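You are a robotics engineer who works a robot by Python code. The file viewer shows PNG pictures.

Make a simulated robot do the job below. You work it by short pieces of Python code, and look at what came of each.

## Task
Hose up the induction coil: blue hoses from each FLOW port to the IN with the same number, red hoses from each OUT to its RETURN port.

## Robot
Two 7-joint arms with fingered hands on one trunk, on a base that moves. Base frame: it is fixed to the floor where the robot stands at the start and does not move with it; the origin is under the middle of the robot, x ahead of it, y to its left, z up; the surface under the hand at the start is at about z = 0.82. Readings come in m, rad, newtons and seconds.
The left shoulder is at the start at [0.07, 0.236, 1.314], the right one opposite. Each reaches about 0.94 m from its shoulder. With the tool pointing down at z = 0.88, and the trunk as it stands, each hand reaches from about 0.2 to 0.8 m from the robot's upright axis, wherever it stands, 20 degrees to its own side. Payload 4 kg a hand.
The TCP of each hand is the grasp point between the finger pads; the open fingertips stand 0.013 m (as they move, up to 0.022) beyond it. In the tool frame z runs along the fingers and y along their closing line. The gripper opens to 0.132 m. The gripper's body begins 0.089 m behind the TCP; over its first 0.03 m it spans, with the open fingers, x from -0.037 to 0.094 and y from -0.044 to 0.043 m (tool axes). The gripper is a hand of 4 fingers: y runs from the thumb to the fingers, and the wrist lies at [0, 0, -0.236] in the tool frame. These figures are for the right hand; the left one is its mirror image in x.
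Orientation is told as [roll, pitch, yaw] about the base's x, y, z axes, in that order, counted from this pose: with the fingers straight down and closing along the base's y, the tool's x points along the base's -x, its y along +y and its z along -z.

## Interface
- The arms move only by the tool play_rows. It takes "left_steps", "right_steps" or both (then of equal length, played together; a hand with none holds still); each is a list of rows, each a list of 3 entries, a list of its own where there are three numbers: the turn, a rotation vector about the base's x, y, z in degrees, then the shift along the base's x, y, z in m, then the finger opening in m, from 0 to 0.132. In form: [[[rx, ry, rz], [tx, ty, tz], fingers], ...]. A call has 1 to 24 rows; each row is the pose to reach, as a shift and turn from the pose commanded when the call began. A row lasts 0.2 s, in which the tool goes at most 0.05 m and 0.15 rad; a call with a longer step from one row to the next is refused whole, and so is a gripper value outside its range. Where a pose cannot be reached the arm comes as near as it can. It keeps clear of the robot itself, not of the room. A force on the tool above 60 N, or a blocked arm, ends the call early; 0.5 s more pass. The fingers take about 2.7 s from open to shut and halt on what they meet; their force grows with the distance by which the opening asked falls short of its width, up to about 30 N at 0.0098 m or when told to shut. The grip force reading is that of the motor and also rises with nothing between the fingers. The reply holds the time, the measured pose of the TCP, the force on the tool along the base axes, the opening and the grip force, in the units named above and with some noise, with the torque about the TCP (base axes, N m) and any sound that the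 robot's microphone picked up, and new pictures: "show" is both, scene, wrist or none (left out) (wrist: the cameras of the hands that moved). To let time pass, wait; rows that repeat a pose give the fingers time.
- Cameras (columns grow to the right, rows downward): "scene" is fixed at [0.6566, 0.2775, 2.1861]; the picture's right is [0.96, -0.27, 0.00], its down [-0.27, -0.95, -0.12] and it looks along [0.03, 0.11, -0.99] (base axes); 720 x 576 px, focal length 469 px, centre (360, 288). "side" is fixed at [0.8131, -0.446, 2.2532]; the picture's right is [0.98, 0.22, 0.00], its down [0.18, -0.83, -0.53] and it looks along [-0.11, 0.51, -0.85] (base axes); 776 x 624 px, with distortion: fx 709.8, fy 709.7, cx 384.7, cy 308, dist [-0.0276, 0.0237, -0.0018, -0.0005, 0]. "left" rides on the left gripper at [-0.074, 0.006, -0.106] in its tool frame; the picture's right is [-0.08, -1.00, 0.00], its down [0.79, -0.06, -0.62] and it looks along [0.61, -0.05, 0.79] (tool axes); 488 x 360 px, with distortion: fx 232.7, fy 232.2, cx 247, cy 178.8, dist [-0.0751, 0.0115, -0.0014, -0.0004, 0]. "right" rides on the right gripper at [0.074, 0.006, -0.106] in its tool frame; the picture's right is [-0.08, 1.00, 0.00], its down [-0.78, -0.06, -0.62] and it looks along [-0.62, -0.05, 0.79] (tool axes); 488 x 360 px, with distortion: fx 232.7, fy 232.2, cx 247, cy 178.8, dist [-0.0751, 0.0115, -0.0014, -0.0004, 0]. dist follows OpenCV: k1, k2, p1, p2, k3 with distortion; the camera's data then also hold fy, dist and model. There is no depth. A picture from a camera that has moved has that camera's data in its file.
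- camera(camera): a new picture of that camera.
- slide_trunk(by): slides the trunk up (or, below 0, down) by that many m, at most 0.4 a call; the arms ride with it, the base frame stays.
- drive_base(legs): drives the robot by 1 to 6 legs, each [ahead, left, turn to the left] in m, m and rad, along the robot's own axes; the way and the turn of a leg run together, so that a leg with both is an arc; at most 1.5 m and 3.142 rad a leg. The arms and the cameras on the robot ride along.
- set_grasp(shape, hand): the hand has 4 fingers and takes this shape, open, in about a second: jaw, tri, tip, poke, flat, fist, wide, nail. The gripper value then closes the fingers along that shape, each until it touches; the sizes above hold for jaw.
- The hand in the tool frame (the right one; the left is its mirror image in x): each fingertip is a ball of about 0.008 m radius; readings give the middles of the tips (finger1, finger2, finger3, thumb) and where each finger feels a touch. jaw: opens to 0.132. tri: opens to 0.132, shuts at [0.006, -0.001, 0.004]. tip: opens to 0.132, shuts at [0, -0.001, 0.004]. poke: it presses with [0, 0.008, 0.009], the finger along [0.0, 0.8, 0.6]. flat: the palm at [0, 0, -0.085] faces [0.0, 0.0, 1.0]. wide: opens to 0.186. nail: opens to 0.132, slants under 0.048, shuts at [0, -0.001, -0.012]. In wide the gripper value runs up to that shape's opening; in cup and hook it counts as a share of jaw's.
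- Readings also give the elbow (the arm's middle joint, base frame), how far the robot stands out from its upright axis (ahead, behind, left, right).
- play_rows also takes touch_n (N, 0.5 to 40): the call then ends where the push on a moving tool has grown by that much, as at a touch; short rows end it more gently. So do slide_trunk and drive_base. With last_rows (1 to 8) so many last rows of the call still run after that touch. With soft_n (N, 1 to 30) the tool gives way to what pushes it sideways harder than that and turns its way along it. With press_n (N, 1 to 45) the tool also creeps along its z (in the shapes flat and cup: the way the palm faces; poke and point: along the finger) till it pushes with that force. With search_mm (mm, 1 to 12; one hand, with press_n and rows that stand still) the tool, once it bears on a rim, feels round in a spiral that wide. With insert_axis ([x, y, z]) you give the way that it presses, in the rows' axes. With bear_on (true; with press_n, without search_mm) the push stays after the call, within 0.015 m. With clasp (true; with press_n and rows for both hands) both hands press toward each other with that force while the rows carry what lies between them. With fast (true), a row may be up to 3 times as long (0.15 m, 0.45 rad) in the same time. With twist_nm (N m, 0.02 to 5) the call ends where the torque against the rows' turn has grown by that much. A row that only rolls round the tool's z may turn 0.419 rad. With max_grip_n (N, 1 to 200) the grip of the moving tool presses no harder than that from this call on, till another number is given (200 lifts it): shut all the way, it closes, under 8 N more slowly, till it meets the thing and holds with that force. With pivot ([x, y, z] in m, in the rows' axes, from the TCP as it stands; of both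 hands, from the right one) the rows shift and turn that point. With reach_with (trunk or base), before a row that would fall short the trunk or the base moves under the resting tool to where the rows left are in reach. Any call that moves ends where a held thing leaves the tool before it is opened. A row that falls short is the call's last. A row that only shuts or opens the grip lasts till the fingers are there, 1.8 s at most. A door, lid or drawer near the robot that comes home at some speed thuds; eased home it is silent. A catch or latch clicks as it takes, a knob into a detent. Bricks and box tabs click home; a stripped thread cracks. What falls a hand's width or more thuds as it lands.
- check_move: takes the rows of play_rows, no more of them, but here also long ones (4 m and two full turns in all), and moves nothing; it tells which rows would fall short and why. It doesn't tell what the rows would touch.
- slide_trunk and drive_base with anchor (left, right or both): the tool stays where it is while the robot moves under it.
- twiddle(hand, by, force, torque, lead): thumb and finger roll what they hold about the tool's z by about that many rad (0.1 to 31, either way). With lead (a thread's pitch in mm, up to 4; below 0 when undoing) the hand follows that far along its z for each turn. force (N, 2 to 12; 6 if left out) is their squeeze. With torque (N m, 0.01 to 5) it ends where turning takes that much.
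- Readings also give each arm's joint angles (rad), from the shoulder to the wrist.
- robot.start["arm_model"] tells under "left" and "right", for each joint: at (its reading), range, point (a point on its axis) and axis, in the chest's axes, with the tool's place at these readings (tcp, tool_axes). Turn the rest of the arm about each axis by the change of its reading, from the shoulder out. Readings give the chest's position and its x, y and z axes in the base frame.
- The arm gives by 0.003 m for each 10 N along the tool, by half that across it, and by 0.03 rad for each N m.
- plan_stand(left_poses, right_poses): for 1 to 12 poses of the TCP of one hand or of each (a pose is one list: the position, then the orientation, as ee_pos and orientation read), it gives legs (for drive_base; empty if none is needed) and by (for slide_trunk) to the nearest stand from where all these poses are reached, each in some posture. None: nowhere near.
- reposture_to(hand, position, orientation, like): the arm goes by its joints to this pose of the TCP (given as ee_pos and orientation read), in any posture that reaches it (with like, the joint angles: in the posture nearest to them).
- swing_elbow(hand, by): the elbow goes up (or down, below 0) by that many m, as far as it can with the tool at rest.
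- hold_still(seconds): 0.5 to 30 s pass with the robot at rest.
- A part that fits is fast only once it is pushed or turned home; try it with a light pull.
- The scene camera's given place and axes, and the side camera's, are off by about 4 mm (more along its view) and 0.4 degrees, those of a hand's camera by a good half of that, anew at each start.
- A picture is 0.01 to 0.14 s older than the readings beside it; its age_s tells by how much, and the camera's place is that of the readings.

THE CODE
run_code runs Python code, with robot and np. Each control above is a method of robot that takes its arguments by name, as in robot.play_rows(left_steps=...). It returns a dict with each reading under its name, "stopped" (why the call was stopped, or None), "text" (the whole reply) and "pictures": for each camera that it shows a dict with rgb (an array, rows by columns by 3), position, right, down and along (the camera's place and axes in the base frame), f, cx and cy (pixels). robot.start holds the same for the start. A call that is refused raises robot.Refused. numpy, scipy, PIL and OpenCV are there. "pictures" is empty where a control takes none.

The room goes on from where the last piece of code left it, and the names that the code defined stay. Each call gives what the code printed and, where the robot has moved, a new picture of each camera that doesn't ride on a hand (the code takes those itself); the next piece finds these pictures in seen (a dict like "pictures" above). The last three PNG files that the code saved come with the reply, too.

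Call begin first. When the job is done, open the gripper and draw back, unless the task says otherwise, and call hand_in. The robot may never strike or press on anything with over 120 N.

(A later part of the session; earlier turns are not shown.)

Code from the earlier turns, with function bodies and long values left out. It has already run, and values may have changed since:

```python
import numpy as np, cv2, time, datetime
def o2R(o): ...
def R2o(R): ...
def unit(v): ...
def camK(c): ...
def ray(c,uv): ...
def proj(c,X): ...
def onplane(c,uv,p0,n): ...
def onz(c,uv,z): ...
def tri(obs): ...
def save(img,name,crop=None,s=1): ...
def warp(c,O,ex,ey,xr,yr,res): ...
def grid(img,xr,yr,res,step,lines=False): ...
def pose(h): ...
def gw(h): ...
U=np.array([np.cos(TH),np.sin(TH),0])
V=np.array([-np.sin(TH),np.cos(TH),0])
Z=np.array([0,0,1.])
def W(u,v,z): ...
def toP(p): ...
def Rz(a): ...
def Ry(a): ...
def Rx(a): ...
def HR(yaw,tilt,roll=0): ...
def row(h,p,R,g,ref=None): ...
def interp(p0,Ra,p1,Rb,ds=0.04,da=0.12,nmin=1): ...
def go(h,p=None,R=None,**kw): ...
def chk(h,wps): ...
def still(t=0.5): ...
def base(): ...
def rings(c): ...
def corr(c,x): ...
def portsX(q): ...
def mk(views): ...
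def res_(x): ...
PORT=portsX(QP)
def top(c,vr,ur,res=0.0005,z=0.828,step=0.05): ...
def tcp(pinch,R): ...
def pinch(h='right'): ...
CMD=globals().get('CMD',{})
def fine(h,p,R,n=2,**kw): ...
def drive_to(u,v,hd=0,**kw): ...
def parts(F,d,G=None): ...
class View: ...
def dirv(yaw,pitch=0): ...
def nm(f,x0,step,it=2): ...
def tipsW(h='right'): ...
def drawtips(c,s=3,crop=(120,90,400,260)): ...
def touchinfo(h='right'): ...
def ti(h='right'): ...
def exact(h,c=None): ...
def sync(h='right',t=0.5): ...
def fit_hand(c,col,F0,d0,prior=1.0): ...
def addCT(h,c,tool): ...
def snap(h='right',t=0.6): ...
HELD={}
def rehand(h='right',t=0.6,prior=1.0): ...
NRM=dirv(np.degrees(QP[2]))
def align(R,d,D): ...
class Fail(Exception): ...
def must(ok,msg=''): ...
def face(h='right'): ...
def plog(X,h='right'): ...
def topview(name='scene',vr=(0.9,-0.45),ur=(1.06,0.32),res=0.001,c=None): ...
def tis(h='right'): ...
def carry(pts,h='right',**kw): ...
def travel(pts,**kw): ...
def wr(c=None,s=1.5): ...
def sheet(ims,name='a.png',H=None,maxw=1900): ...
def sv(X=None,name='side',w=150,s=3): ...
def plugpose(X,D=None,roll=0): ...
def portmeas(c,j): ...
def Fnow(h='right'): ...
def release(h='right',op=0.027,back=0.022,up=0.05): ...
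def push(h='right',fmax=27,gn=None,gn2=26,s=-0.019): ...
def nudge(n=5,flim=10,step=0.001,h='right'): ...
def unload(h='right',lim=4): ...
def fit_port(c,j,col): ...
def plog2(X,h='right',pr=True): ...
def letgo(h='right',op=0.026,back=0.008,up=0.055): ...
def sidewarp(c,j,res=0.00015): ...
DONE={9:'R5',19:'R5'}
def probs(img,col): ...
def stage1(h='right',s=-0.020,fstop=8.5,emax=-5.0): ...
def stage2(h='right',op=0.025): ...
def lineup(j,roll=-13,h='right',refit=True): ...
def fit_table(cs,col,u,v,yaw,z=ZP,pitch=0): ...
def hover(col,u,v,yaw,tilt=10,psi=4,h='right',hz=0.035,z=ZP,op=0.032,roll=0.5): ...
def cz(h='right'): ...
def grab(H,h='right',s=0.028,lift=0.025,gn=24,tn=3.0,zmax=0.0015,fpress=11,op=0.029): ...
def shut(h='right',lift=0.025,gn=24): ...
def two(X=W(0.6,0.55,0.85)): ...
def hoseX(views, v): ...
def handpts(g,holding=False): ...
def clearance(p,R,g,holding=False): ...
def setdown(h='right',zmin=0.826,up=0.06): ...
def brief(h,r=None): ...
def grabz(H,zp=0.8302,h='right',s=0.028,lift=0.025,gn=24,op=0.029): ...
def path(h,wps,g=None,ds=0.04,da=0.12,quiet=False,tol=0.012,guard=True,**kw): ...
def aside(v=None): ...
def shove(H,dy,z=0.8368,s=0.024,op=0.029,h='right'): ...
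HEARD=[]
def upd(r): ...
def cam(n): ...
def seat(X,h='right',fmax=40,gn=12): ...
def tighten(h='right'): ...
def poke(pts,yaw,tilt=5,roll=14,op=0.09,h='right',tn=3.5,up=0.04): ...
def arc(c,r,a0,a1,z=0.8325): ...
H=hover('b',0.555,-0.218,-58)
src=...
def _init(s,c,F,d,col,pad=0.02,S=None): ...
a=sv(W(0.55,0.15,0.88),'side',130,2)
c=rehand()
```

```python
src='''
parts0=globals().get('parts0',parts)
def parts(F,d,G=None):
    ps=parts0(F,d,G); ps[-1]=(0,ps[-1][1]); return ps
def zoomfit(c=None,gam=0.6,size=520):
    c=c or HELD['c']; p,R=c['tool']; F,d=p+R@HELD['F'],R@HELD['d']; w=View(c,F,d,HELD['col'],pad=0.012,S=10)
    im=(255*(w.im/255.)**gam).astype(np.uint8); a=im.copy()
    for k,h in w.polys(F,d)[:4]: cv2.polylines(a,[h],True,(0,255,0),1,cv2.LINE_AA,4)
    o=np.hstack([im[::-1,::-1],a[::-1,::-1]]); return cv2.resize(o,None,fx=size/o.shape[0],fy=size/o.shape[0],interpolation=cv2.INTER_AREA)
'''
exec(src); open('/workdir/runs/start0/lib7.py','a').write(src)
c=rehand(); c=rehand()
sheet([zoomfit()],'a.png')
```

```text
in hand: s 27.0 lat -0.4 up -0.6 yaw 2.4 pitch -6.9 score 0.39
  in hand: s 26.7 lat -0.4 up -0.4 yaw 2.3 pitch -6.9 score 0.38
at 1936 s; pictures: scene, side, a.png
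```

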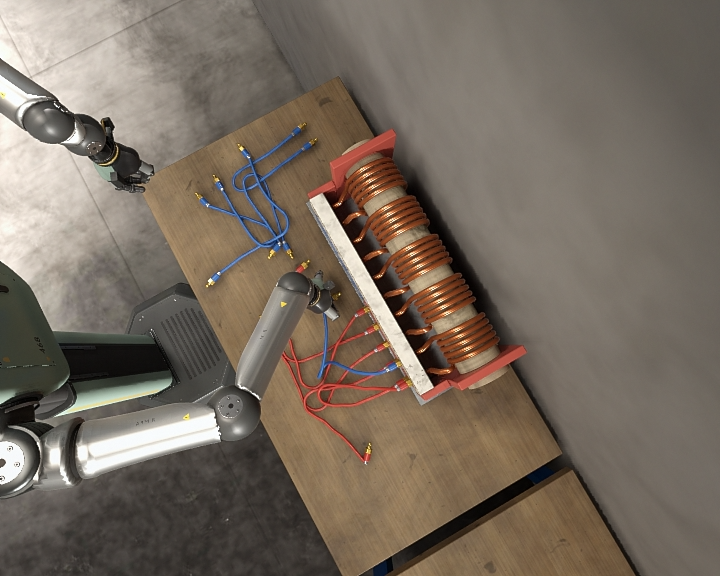

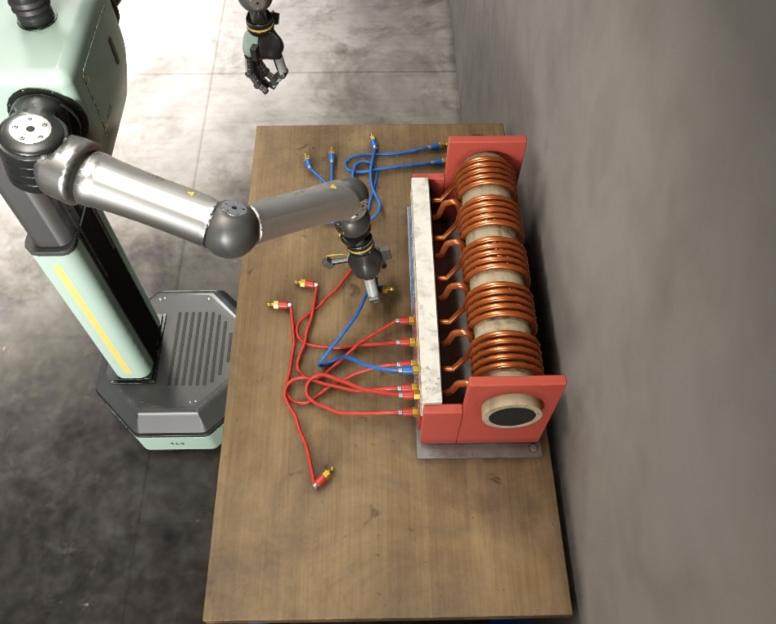

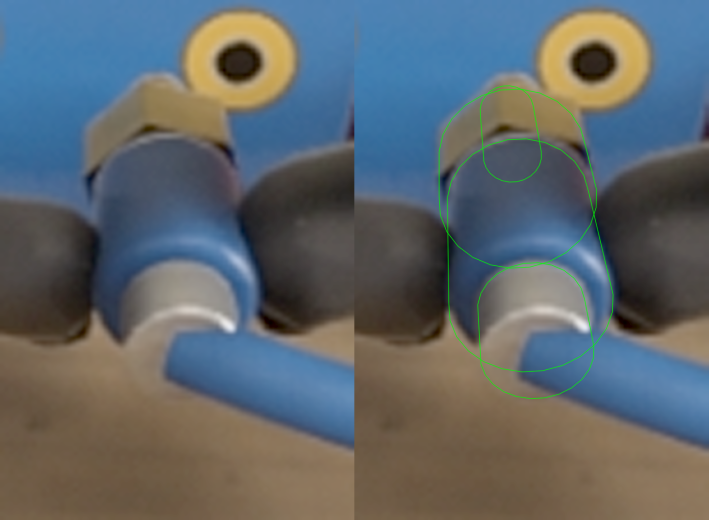

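```python
src='''
def lineup2(j,roll=-13,h='right'):
    p,R=plugpose(PORT[j]-NRM*0.040,roll=roll)
    must(go(h,p,R,ds=0.012,da=0.07,quiet=True,touch_n=8),'approach')
    c=snap(h,0.8); X=portmeas(c,j)
    if X is None: print('no port seen'); X=PORT[j]+W(0.001,-0.001,-0.001)
    CMD[h]=c['tool']
    p,R=plugpose(X-NRM*0.032,roll=roll); must(go(h,p,R,ds=0.004,quiet=True,touch_n=8),'approach')
    c=snap(h,0.5); X2=portmeas(c,j); pc,Rc=c['tool']
    if X2 is not None: X=X2
    CMD[h]=((pc+pose(h)[0])/2 if X2 is None else pc,Rc)
    HELD.update(X=X,j=j,roll=roll,c=c); tis(h)
'''
exec(src); open('/workdir/runs/start0/lib7.py','a').write(src)
HELD['F']=HELD['F']+np.array([-0.0003,0,-0.0005])
lineup2(4,roll=-12); a=zoomfit(size=400); e=stage1(); print(e)
sheet([wr(s=1.2),a,HELD['im3']],'a.png',400)
```

```text
port offset mm [ 0.6 -3.1 -1.1] from [16, 3]
  port offset mm [ 0.1 -2.9 -0.5] from [16, 3]
   w 0.0125 gf 10.2 touch [None, [0, 8, -12], None, [0, -11, -12]] idle [22, 88, -1] [-23, 79, 5]
-17.9:0 -16.6:-0 -15.9:1 -12.7:1 -12.5:3 -11.9:3 -9.7:6 -7.8:6 -7.0:4 -6.9:6 -5.7:9
  e [-6.1  1.4 -1.6] F [-8.7 -0.8 -0.5] T [-0.   -0.09  0.08] w 0.0121 -xxx 
   w 0.0121 gf 23.8 touch [None, [-1, 8, -12], [-30, 79, 6], [-1, -11, -12]] idle [22, 88, -1] [-23, 79, 5]
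  in hand: s 26.6 lat -0.5 up 0.3 yaw 0.7 pitch 2.3 score 0.08
  fitted face [-6.3  1.4 -0.1]
-6.010446679794891
at 1959 s; pictures: scene, side, a.png
```

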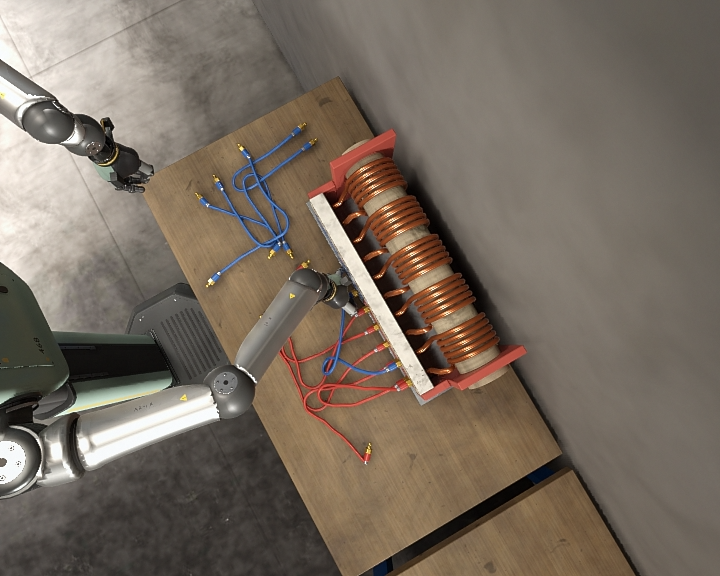

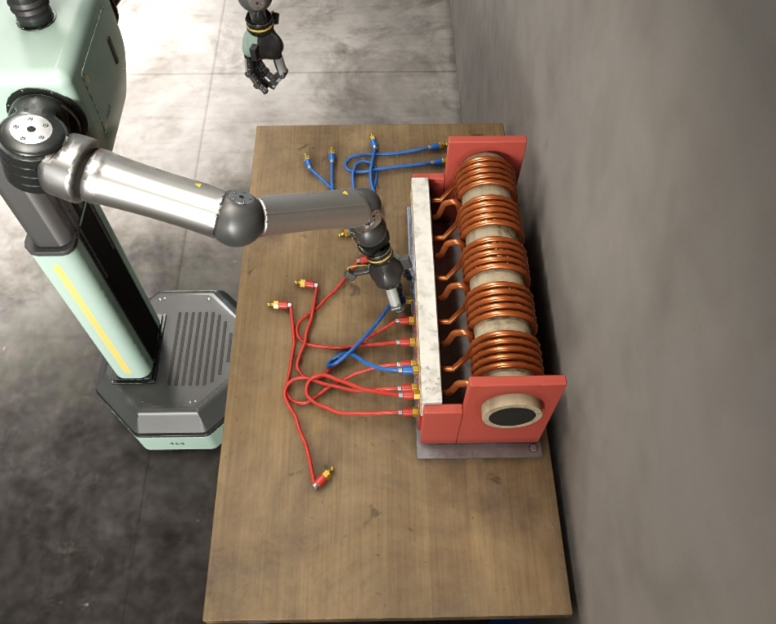

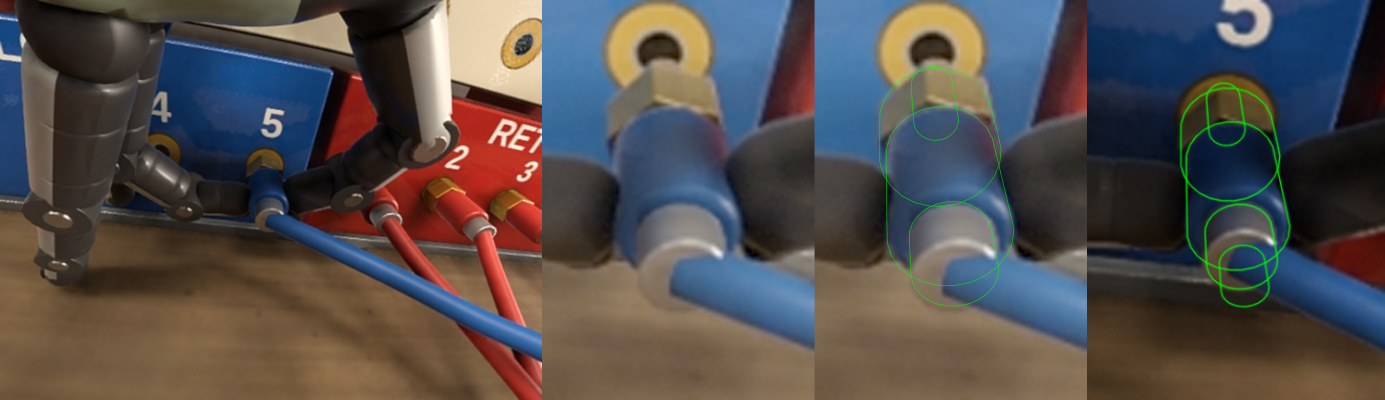

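```python
HELD['e1']=-5.0
ok=stage2(); print(ok); a=wr(s=1.2)
if ok:
    letgo(); DONE[4]='B5'; aside(-0.0)
    sheet([a,topview(vr=(0.55,-0.3),ur=(0.82,0.34),res=0.0008)],'a.png',560)
else: sheet([a,HELD['im4']],'a.png',500)
```

```text
pin [-49.6   1.2  -2.6] F [-1.4  0.2  0.4] w 0.0090 gf 4 [[-2, 6, -11], None, [0, -6, -13]] 
-49.2:4 -49.1:7 -49.1:8 -47.8:11 -47.1:14 -46.4:14 -45.5:15 -45.3:18 -41.1:13['snap'] -40.7:16 -39.9:17 -39.3:21
SNAPPED
True
at 2000 s; pictures: scene, side, a.png
```

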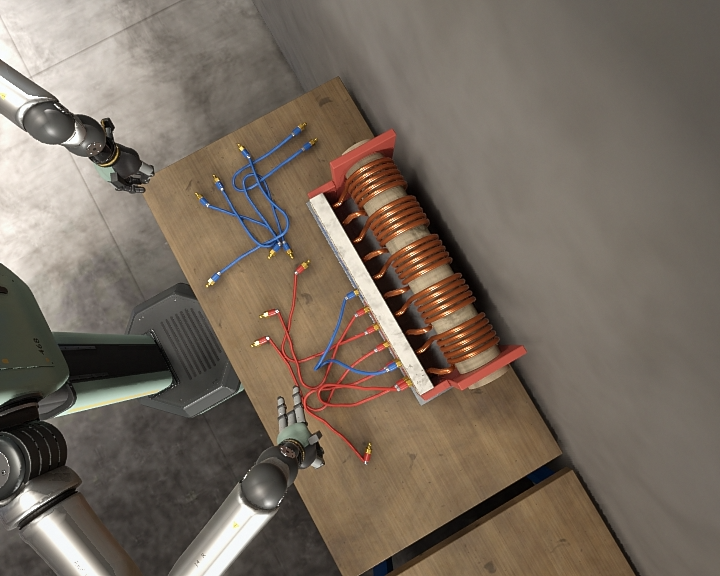

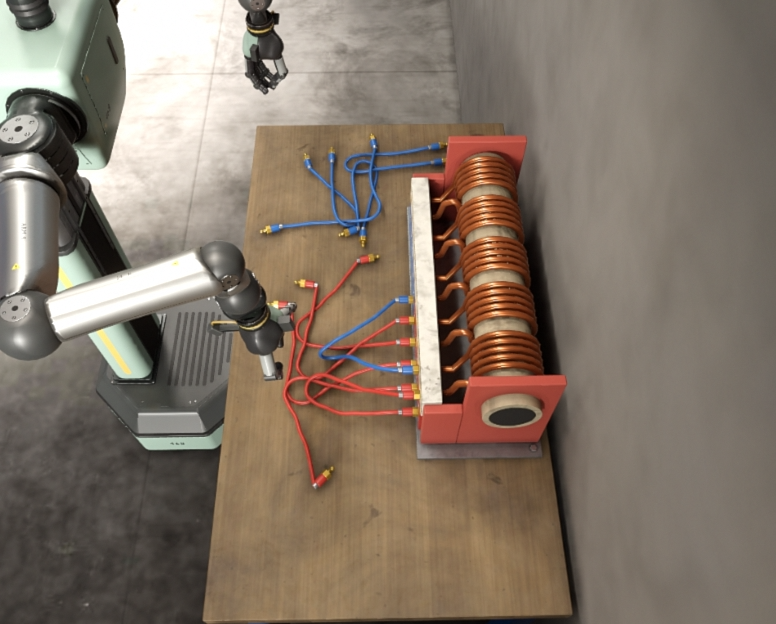

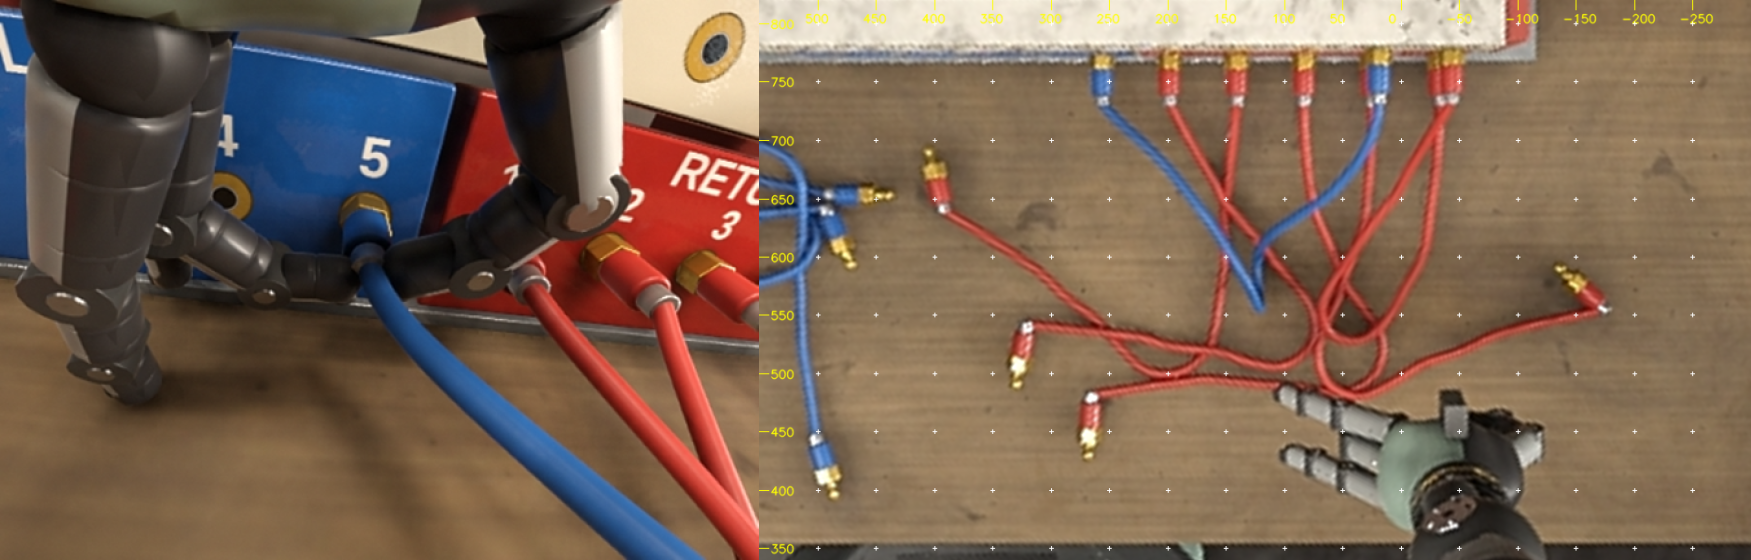

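```python
drive_to(0.035,0.22)
poke(arc((0.555,-0.173),0.048,62,-30),yaw=60)
travel([(0.565,-0.19,0.90,-40,10)],g=0.032)
H=hover('r',0.566,-0.188,-48)
c=H['c']; sheet([wr(c,1.2),H['im']],'a.png',400)
```

```text
base [0.0374 0.2244] -0.3 None
thumb [-0.0005 -0.0551  0.0036] fingers above by 0.025
end [ 0.5964 -0.1971  0.8307] True
plug [ 0.5627 -0.1867  0.8319] yaw -42.4 pitch -1.1 score 1.00
at 2026 s; pictures: scene, side, a.png
```

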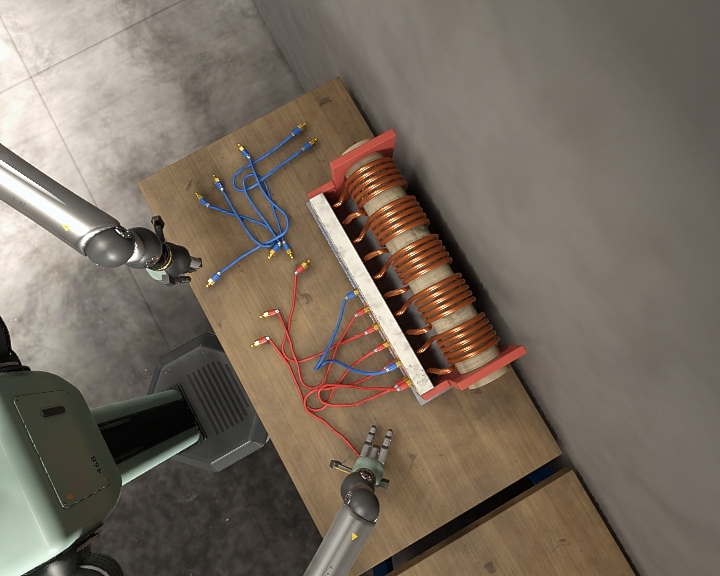

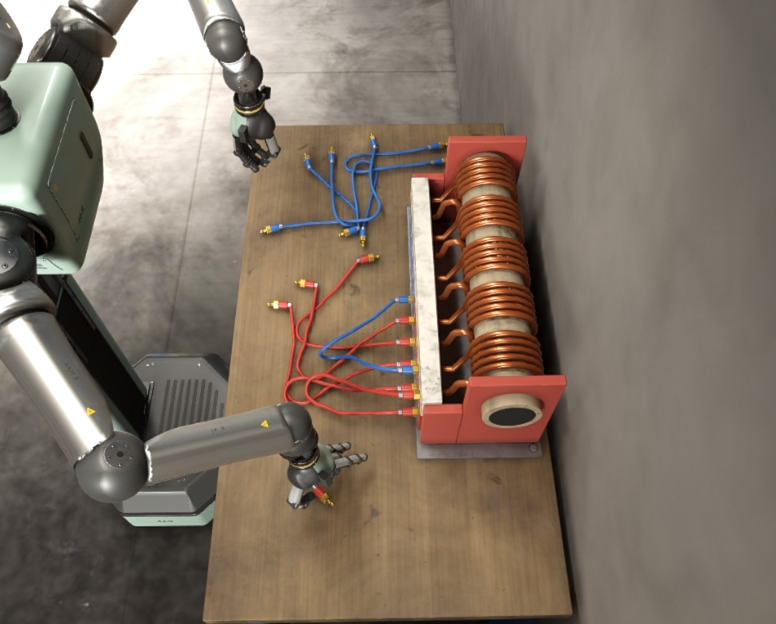

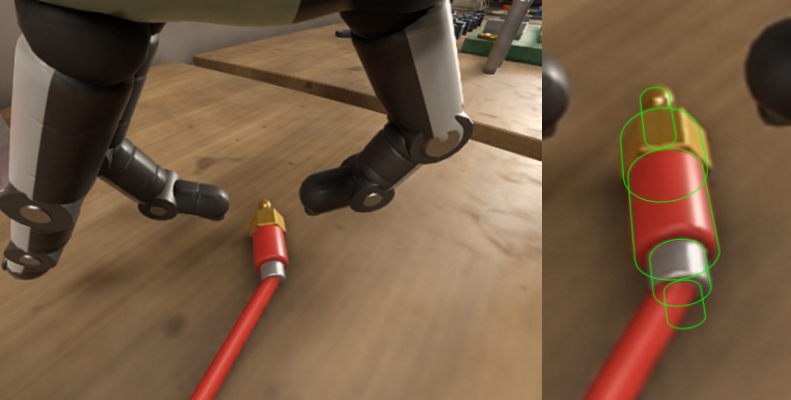

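```python
grab(H,gn=24)
carry([(0.58,-0.14,0.96,-20),(0.61,-0.03,1.06,0)],quiet=True)
drive_to(0.04,0.32,anchor='right'); sync()
carry([(0.62,0.08,1.05,4),(0.672,0.10,0.985,4,11,-8)],quiet=True)
c=rehand(); tis()
sheet([wr(c,1.0),zoomfit(size=400),sv(W(0.6,0.05,0.88),'side',110,2)],'a.png',440)
```

```text
plug [ 0.564  -0.1856  0.8316] yaw -42.9 pitch -0.3 score 1.06
829.2:0.5---- 829.1:1.5xx-x 829.5:3.7-x-x
   w 0.0170 gf 7.0 touch [[24, 101, -6], [0, 9, -13], None, [1, -12, -10]] idle [23, 102, -12] [-23, 95, -6]
Traceback (most recent call last):
  File "code158", line 1, in <module>
    grab(H,gn=24)
    ~~~~^^^^^^^^^
  File "code22", line 4, in must
    if not ok: raise Fail(msg)
               ^^^^^^^^^^^^^^^
Fail: lift
at 2046 s; pictures: scene, side
```

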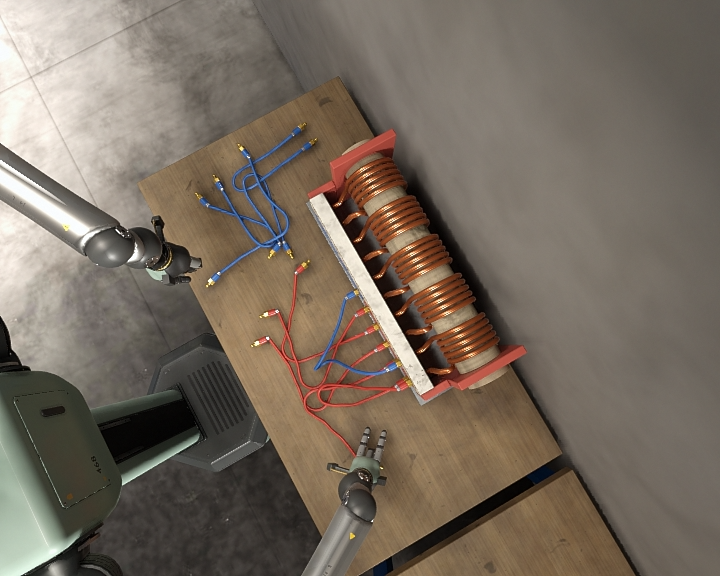

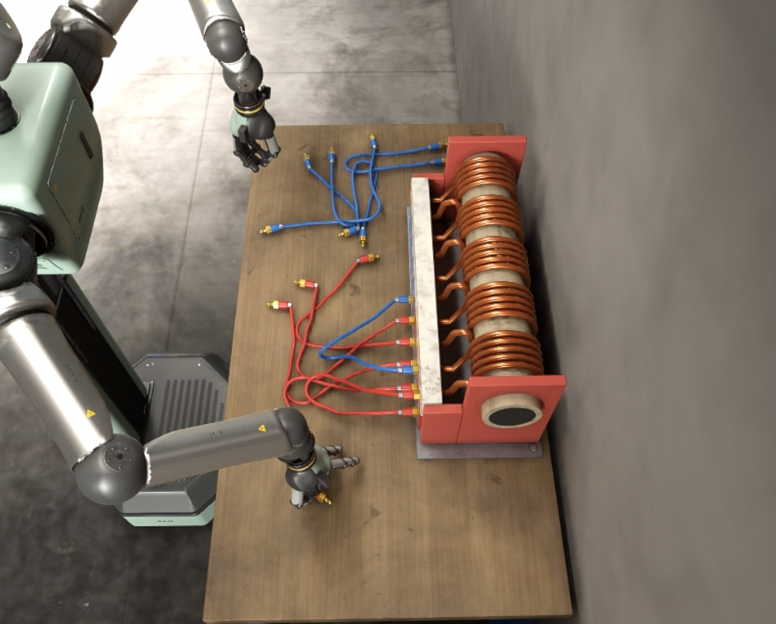

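```python
c=snap(); brief('right'); tis(); print(HEARD[-3:])
sheet([wr(c,1.5)],'a.png')
```

```text
r t=2049 pinch [ 0.5601 -0.184   0.8516] F [0.2 0.1 0.3] w 0.0001 gf 6.5 q [ 1.2  1.  -1.7  1.5 -1.  -0.3  1.1]  
   w 0.0001 gf 6.5 touch [None, None, None, None] idle [23, 85, 2] [-23, 77, 4]
[(1816.3, 'heard: snap'), (1981.7, 'heard: snap')]
at 2049 s; pictures: scene, side, a.png
```

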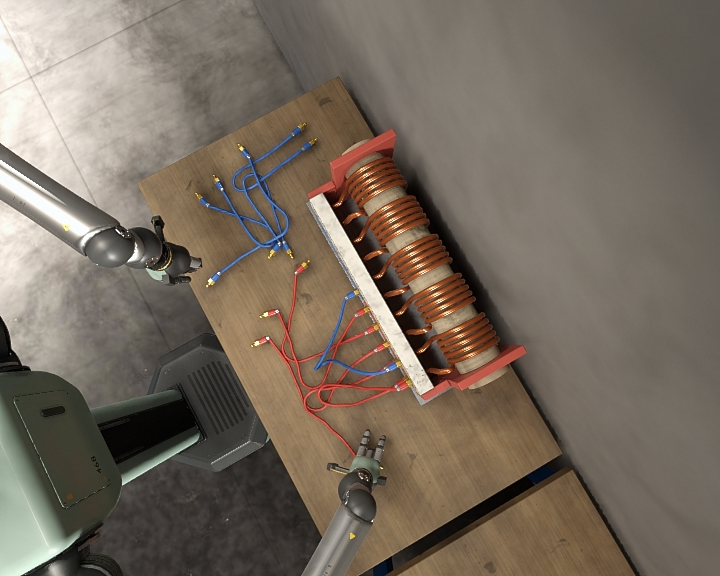

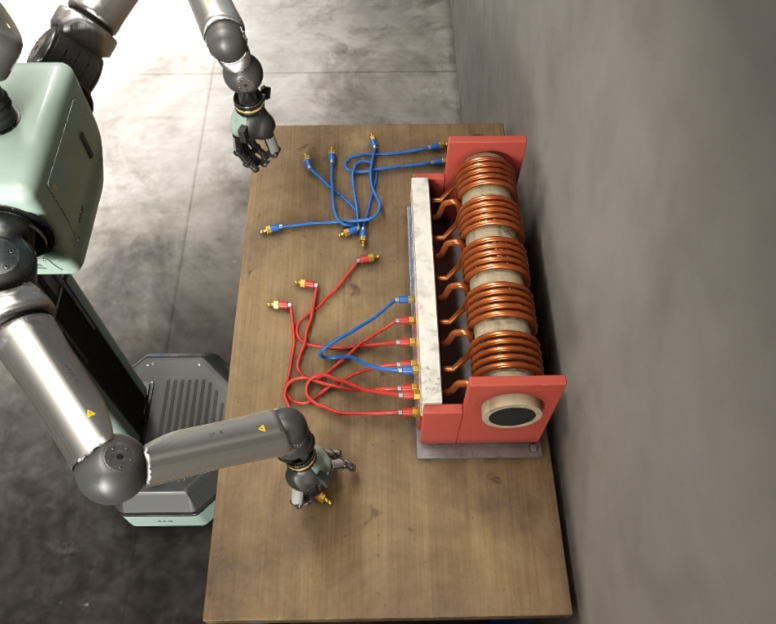

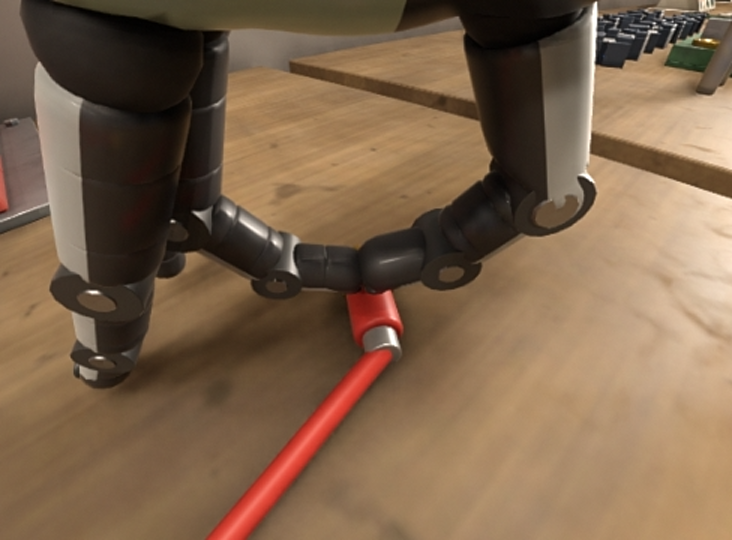

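```python
go('right',CMD['right'][0]+Z*0.015,g=0.032,quiet=True)
H=hover('r',0.565,-0.187,-43)
grab(H,gn=24,s=0.026)
sheet([wr(HELD['c'],1.0),HELD['im']],'a.png',340)
```

```text
plug [ 0.5546 -0.185   0.8318] yaw -33.4 pitch -0.8 score 1.16
plug [ 0.5536 -0.1857  0.8325] yaw -33.3 pitch -2.3 score 1.22
830.3:0.5-x-- 830.1:1.3xx-x 829.7:4.6xx-x
   w 0.0168 gf 7.6 touch [[23, 101, -5], [0, 9, -12], [-22, 93, 3], [1, -11, -11]] idle [23, 102, -11] [-23, 93, -4]
   w 0.0140 gf 11.0 touch [None, [-1, 8, -13], None, [0, -11, -11]] idle [23, 79, 3] [-23, 79, 4]
  in hand: s 28.1 lat -0.6 up 0.1 yaw -31.0 pitch -4.7 score 0.61
at 2074 s; pictures: scene, side, a.png
```

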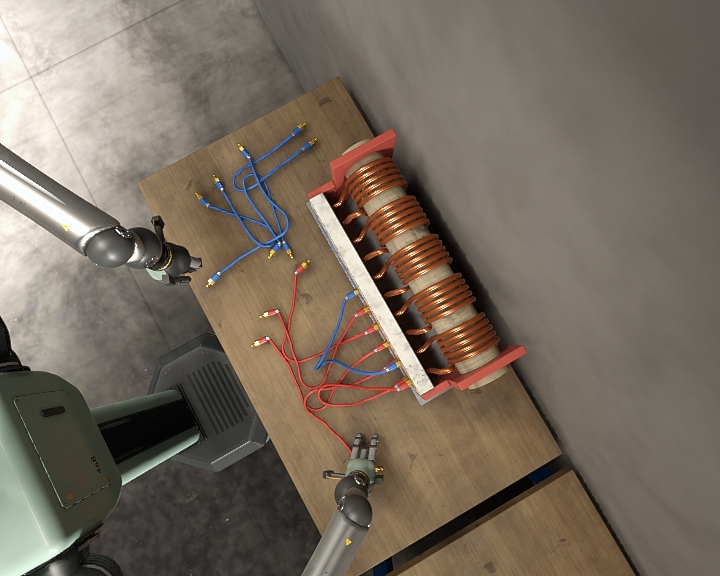

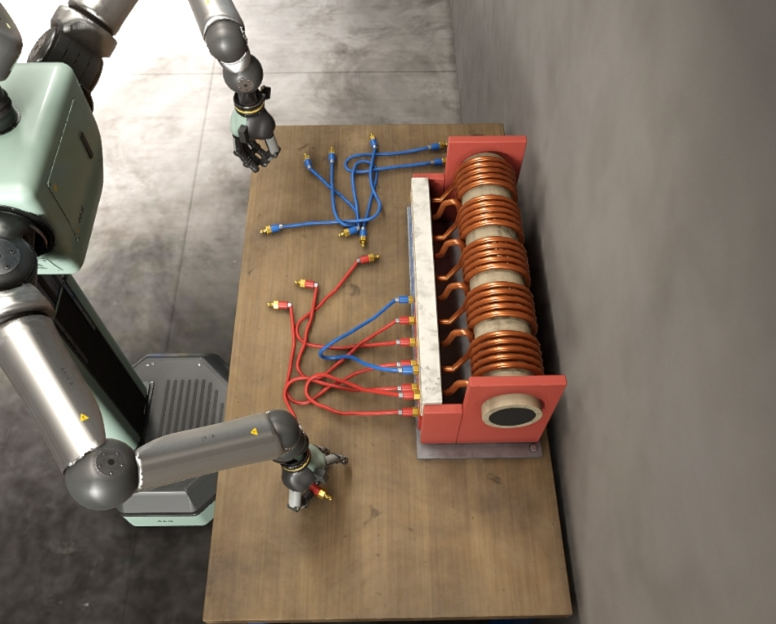

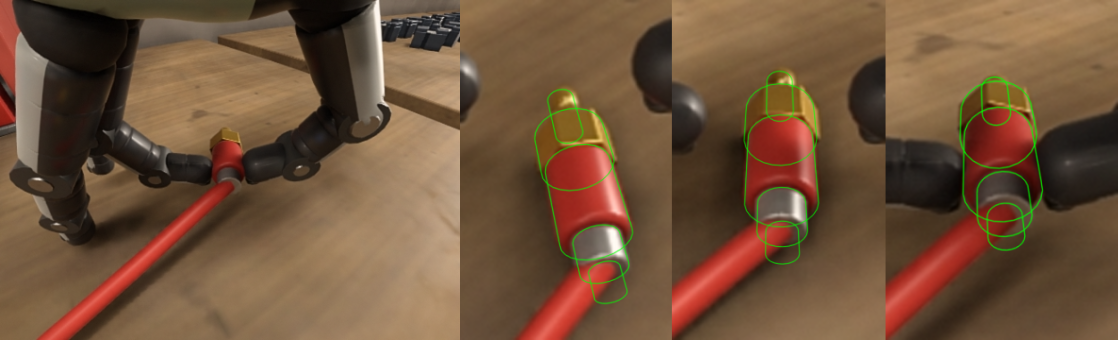

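```python
carry([(0.58,-0.14,0.96,-20),(0.61,-0.03,1.06,0)],quiet=True); tis()
drive_to(0.04,0.32,anchor='right'); sync()
carry([(0.62,0.08,1.05,4),(0.672,0.10,0.985,4,11,-8)],quiet=True)
c=rehand(); tis()
sheet([wr(c,1.0),zoomfit(size=400),sv(W(0.6,0.05,0.88),'side',110,2)],'a.png',440)
```

```text
w 0.0126 gf 10.9 touch [None, [0, 9, -12], None, [1, -10, -11]] idle [23, 78, 2] [-23, 78, 4]
base [0.0415 0.3202] -0.1 None
  in hand: s 28.2 lat -0.1 up -0.5 yaw 1.5 pitch -4.4 score 0.25
   w 0.0126 gf 10.7 touch [None, [0, 9, -12], None, [0, -10, -11]] idle [23, 78, 2] [-23, 78, 4]
at 2091 s; pictures: scene, side, a.png
```

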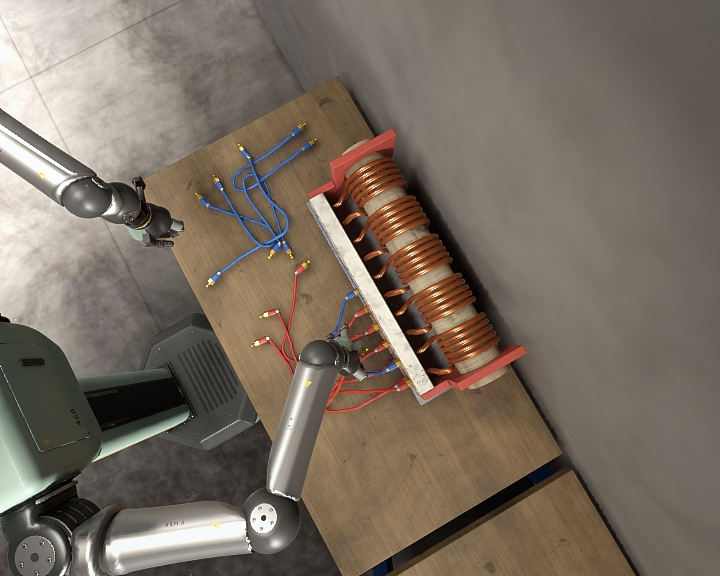

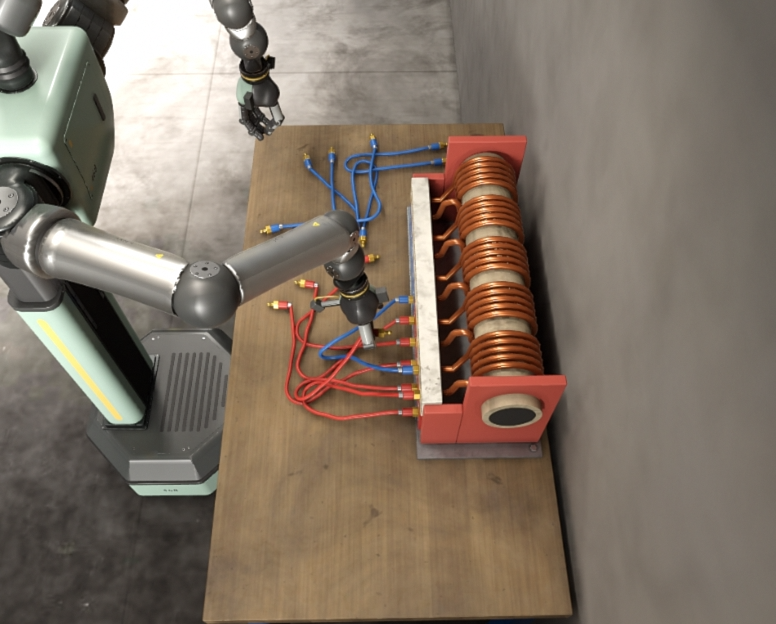

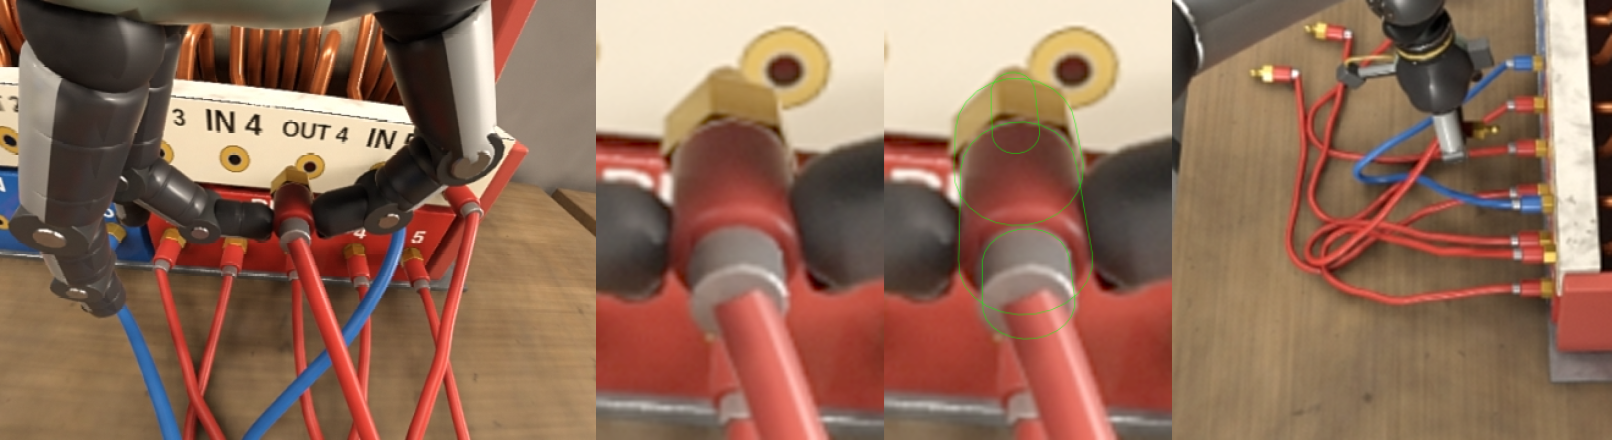

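```python
src='''
def insert(j,name,roll=-13,refit=False):
    (lineup if refit else lineup2)(j,roll=roll); HELD['z0']=zoomfit(size=380); e=stage1(); HELD['w1']=wr(s=1.05)
    if not -9.5<e<-3.5:
        sheet([HELD['w1'],HELD['z0'],HELD['im3']],'a.png',400); raise Fail('stage1 e=%.1f'%e)
    HELD['e1']=e+0.7
    ok=stage2(); HELD['w2']=wr(s=1.05)
    if not ok:
        sheet([HELD['w1'],HELD['w2'],HELD['im4']],'a.png',400); raise Fail('no snap')
    letgo(); DONE[j]=name; print('DONE',sorted(DONE))
'''
exec(src); open('/workdir/runs/start0/lib7.py','a').write(src)
insert(17,'R4',roll=-14); a=wr(s=1.05)
aside(-0.1)
sheet([HELD['w1'],a],'a.png'); sheet([topview(vr=(0.87,-0.15),ur=(0.90,0.34),res=0.0007)],'b.png')
```

```text
port offset mm [ 1.  -1.4 -1.8] from [16]
   w 0.0126 gf 10.8 touch [None, [0, 9, -12], None, [0, -10, -11]] idle [23, 78, 2] [-23, 78, 4]
-16.8:0 -15.6:-0 -13.5:2 -13.0:4 -12.6:3 -11.6:7 -11.2:7 -8.2:5 -7.7:7 -6.2:9
  e [-5.7 -2.2  0.4] F [-9.4  0.3 -0.9] T [-0.02 -0.08  0.02] w 0.0123 -x-x 
   w 0.0123 gf 23.9 touch [None, [0, 9, -13], None, [0, -10, -12]] idle [23, 78, 2] [-23, 78, 4]
  in hand: s 27.9 lat 0.3 up 0.3 yaw 1.7 pitch -1.1 score 0.39
  fitted face [-6.  -0.7  0.6]
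  pin [-50.5  -1.6  -2. ] F [-0.2  0.2  0.2] w 0.0058 gf 6 [[-3, 4, -12], None, [0, -7, -13]] 
-50.3:2 -50.0:5 -49.4:8 -48.9:10 -47.2:12 -46.9:15 -46.4:16 -46.3:16 -45.9:20 -42.5:15['snap'] -42.4:16 -41.9:19 -41.5:25
SNAPPED
DONE [4, 5, 6, 7, 8, 9, 17, 18, 19]
at 2154 s; pictures: scene, side, a.png, b.png
```

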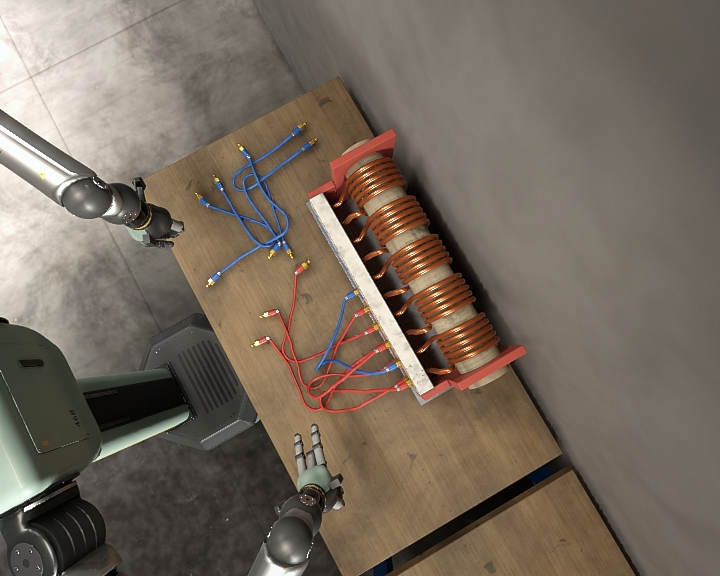

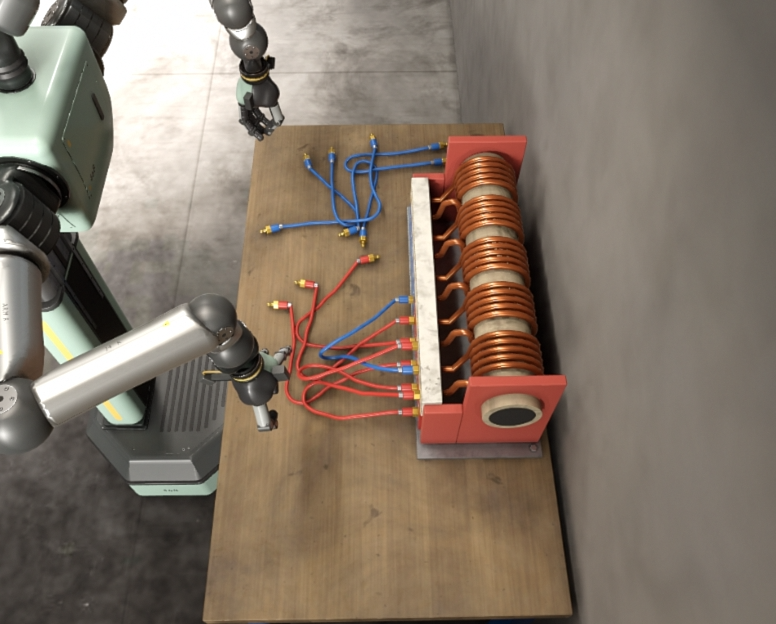

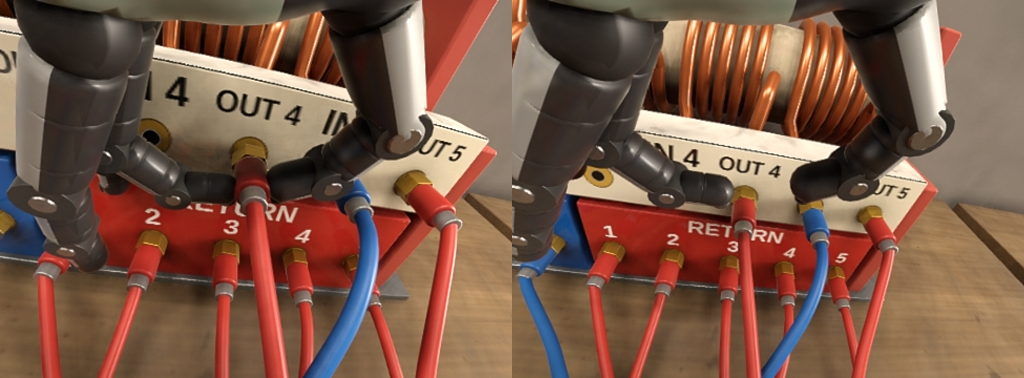

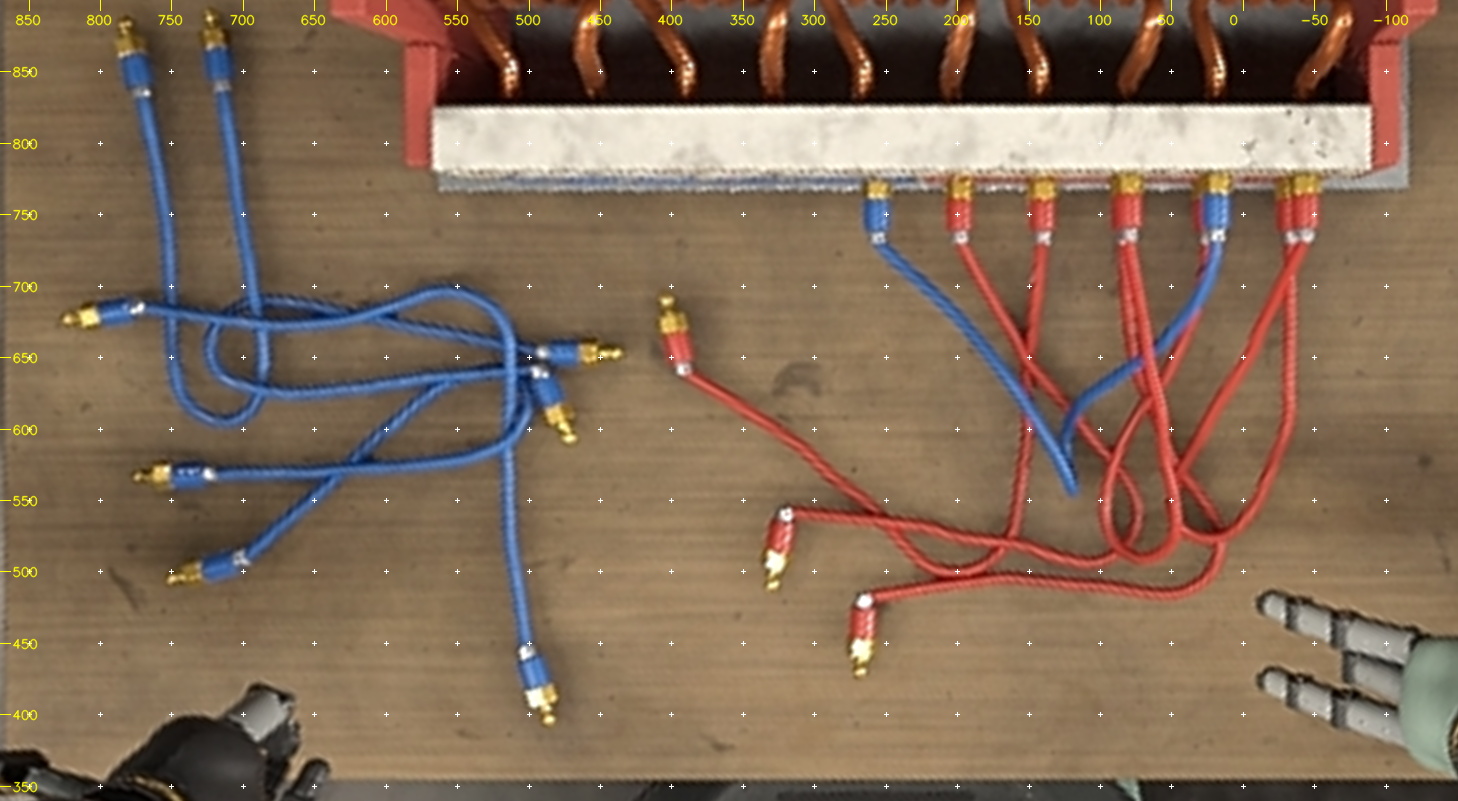

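```python
travel([(0.52,0.12,1.08,0,10)],g=0.032)
drive_to(0.035,0.90)
travel([(0.56,0.72,0.98,60,10),(0.57,0.74,0.92,98,10)])
H=hover('b',0.57,0.738,90,psi=8)
c=H['c']; sheet([wr(c,1.3),H['im'],top(c,(0.82,0.66),(0.66,0.46),0.0004,0.828)],'a.png',470)
```

```text
base [0.0362 0.876 ] -0.6 None
plug [0.57   0.736  0.8319] yaw 91.9 pitch -0.8 score 1.09
at 2170 s; pictures: scene, side, a.png
```

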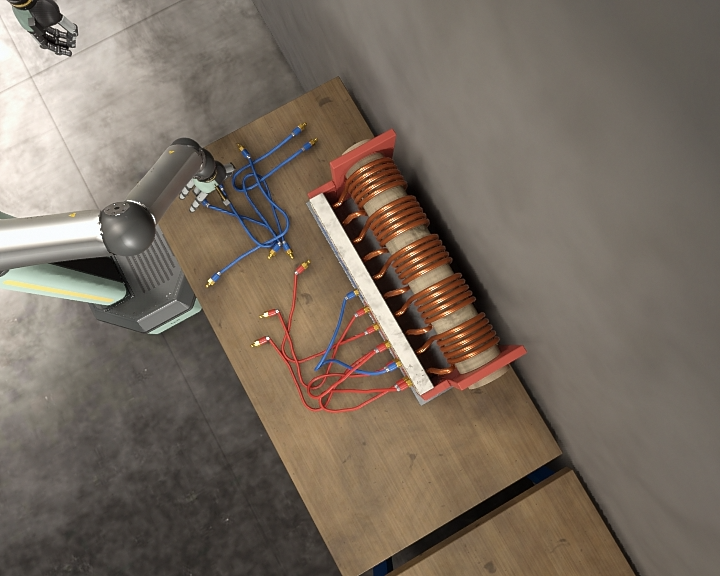

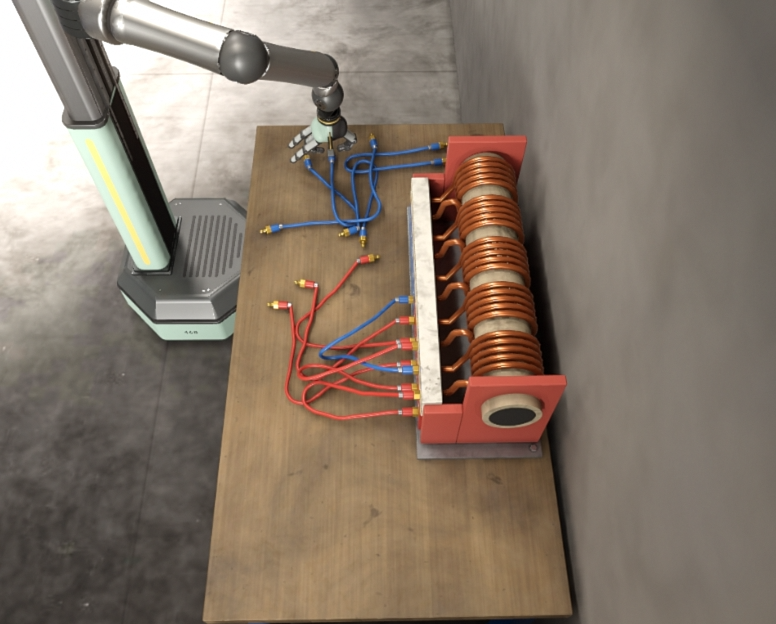

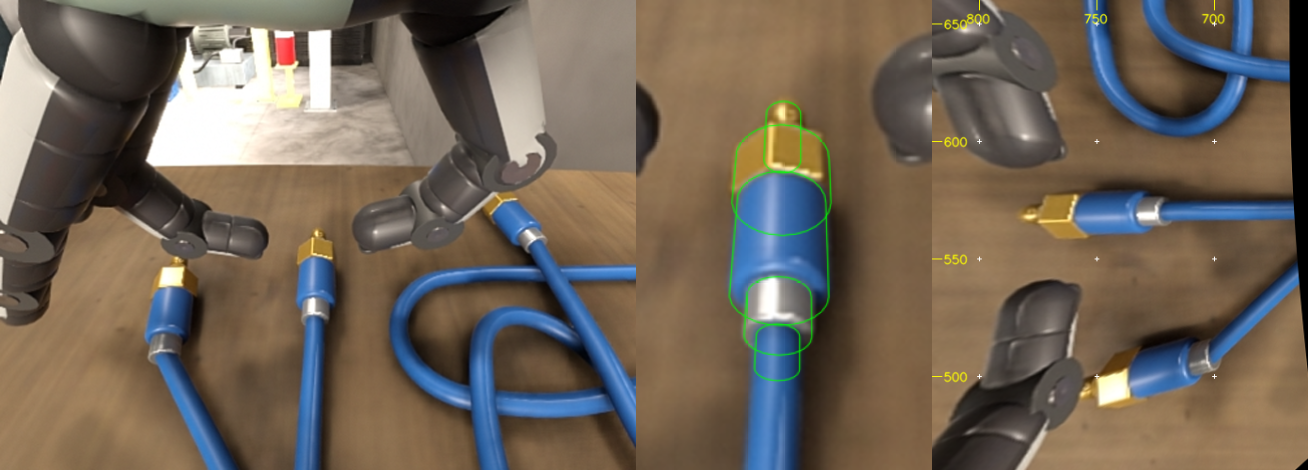

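```python
H['psi']=12
grab(H,gn=24,s=0.024,op=0.026)
carry([(0.53,0.69,0.91,115),(0.46,0.58,0.94,140),(0.43,0.46,0.92,160),(0.44,0.415,0.865,168,8,4)],quiet=True); tis()
sheet([wr(s=1.0),sv(W(0.55,0.5,0.85),'side',110,3)],'a.png',480)
```

```text
plug [0.5706 0.735  0.8321] yaw 91.8 pitch -1.4 score 1.14
830.3:2.1x--- 829.4:3.9-x-x
   w 0.0174 gf 6.8 touch [[25, 99, -3], [2, 9, -13], [-22, 90, 4], [0, -11, -11]] idle [23, 100, -9] [-23, 90, -3]
   w 0.0136 gf 10.6 touch [None, [0, 9, -12], None, [0, -10, -11]] idle [24, 89, -1] [-24, 78, 4]
  in hand: s 23.8 lat 0.2 up -0.6 yaw 98.8 pitch -2.7 score 0.62
   w 0.0124 gf 11.2 touch [None, [0, 9, -12], None, [0, -9, -11]] idle [24, 89, -1] [-24, 78, 4]
at 2199 s; pictures: scene, side, a.png
```

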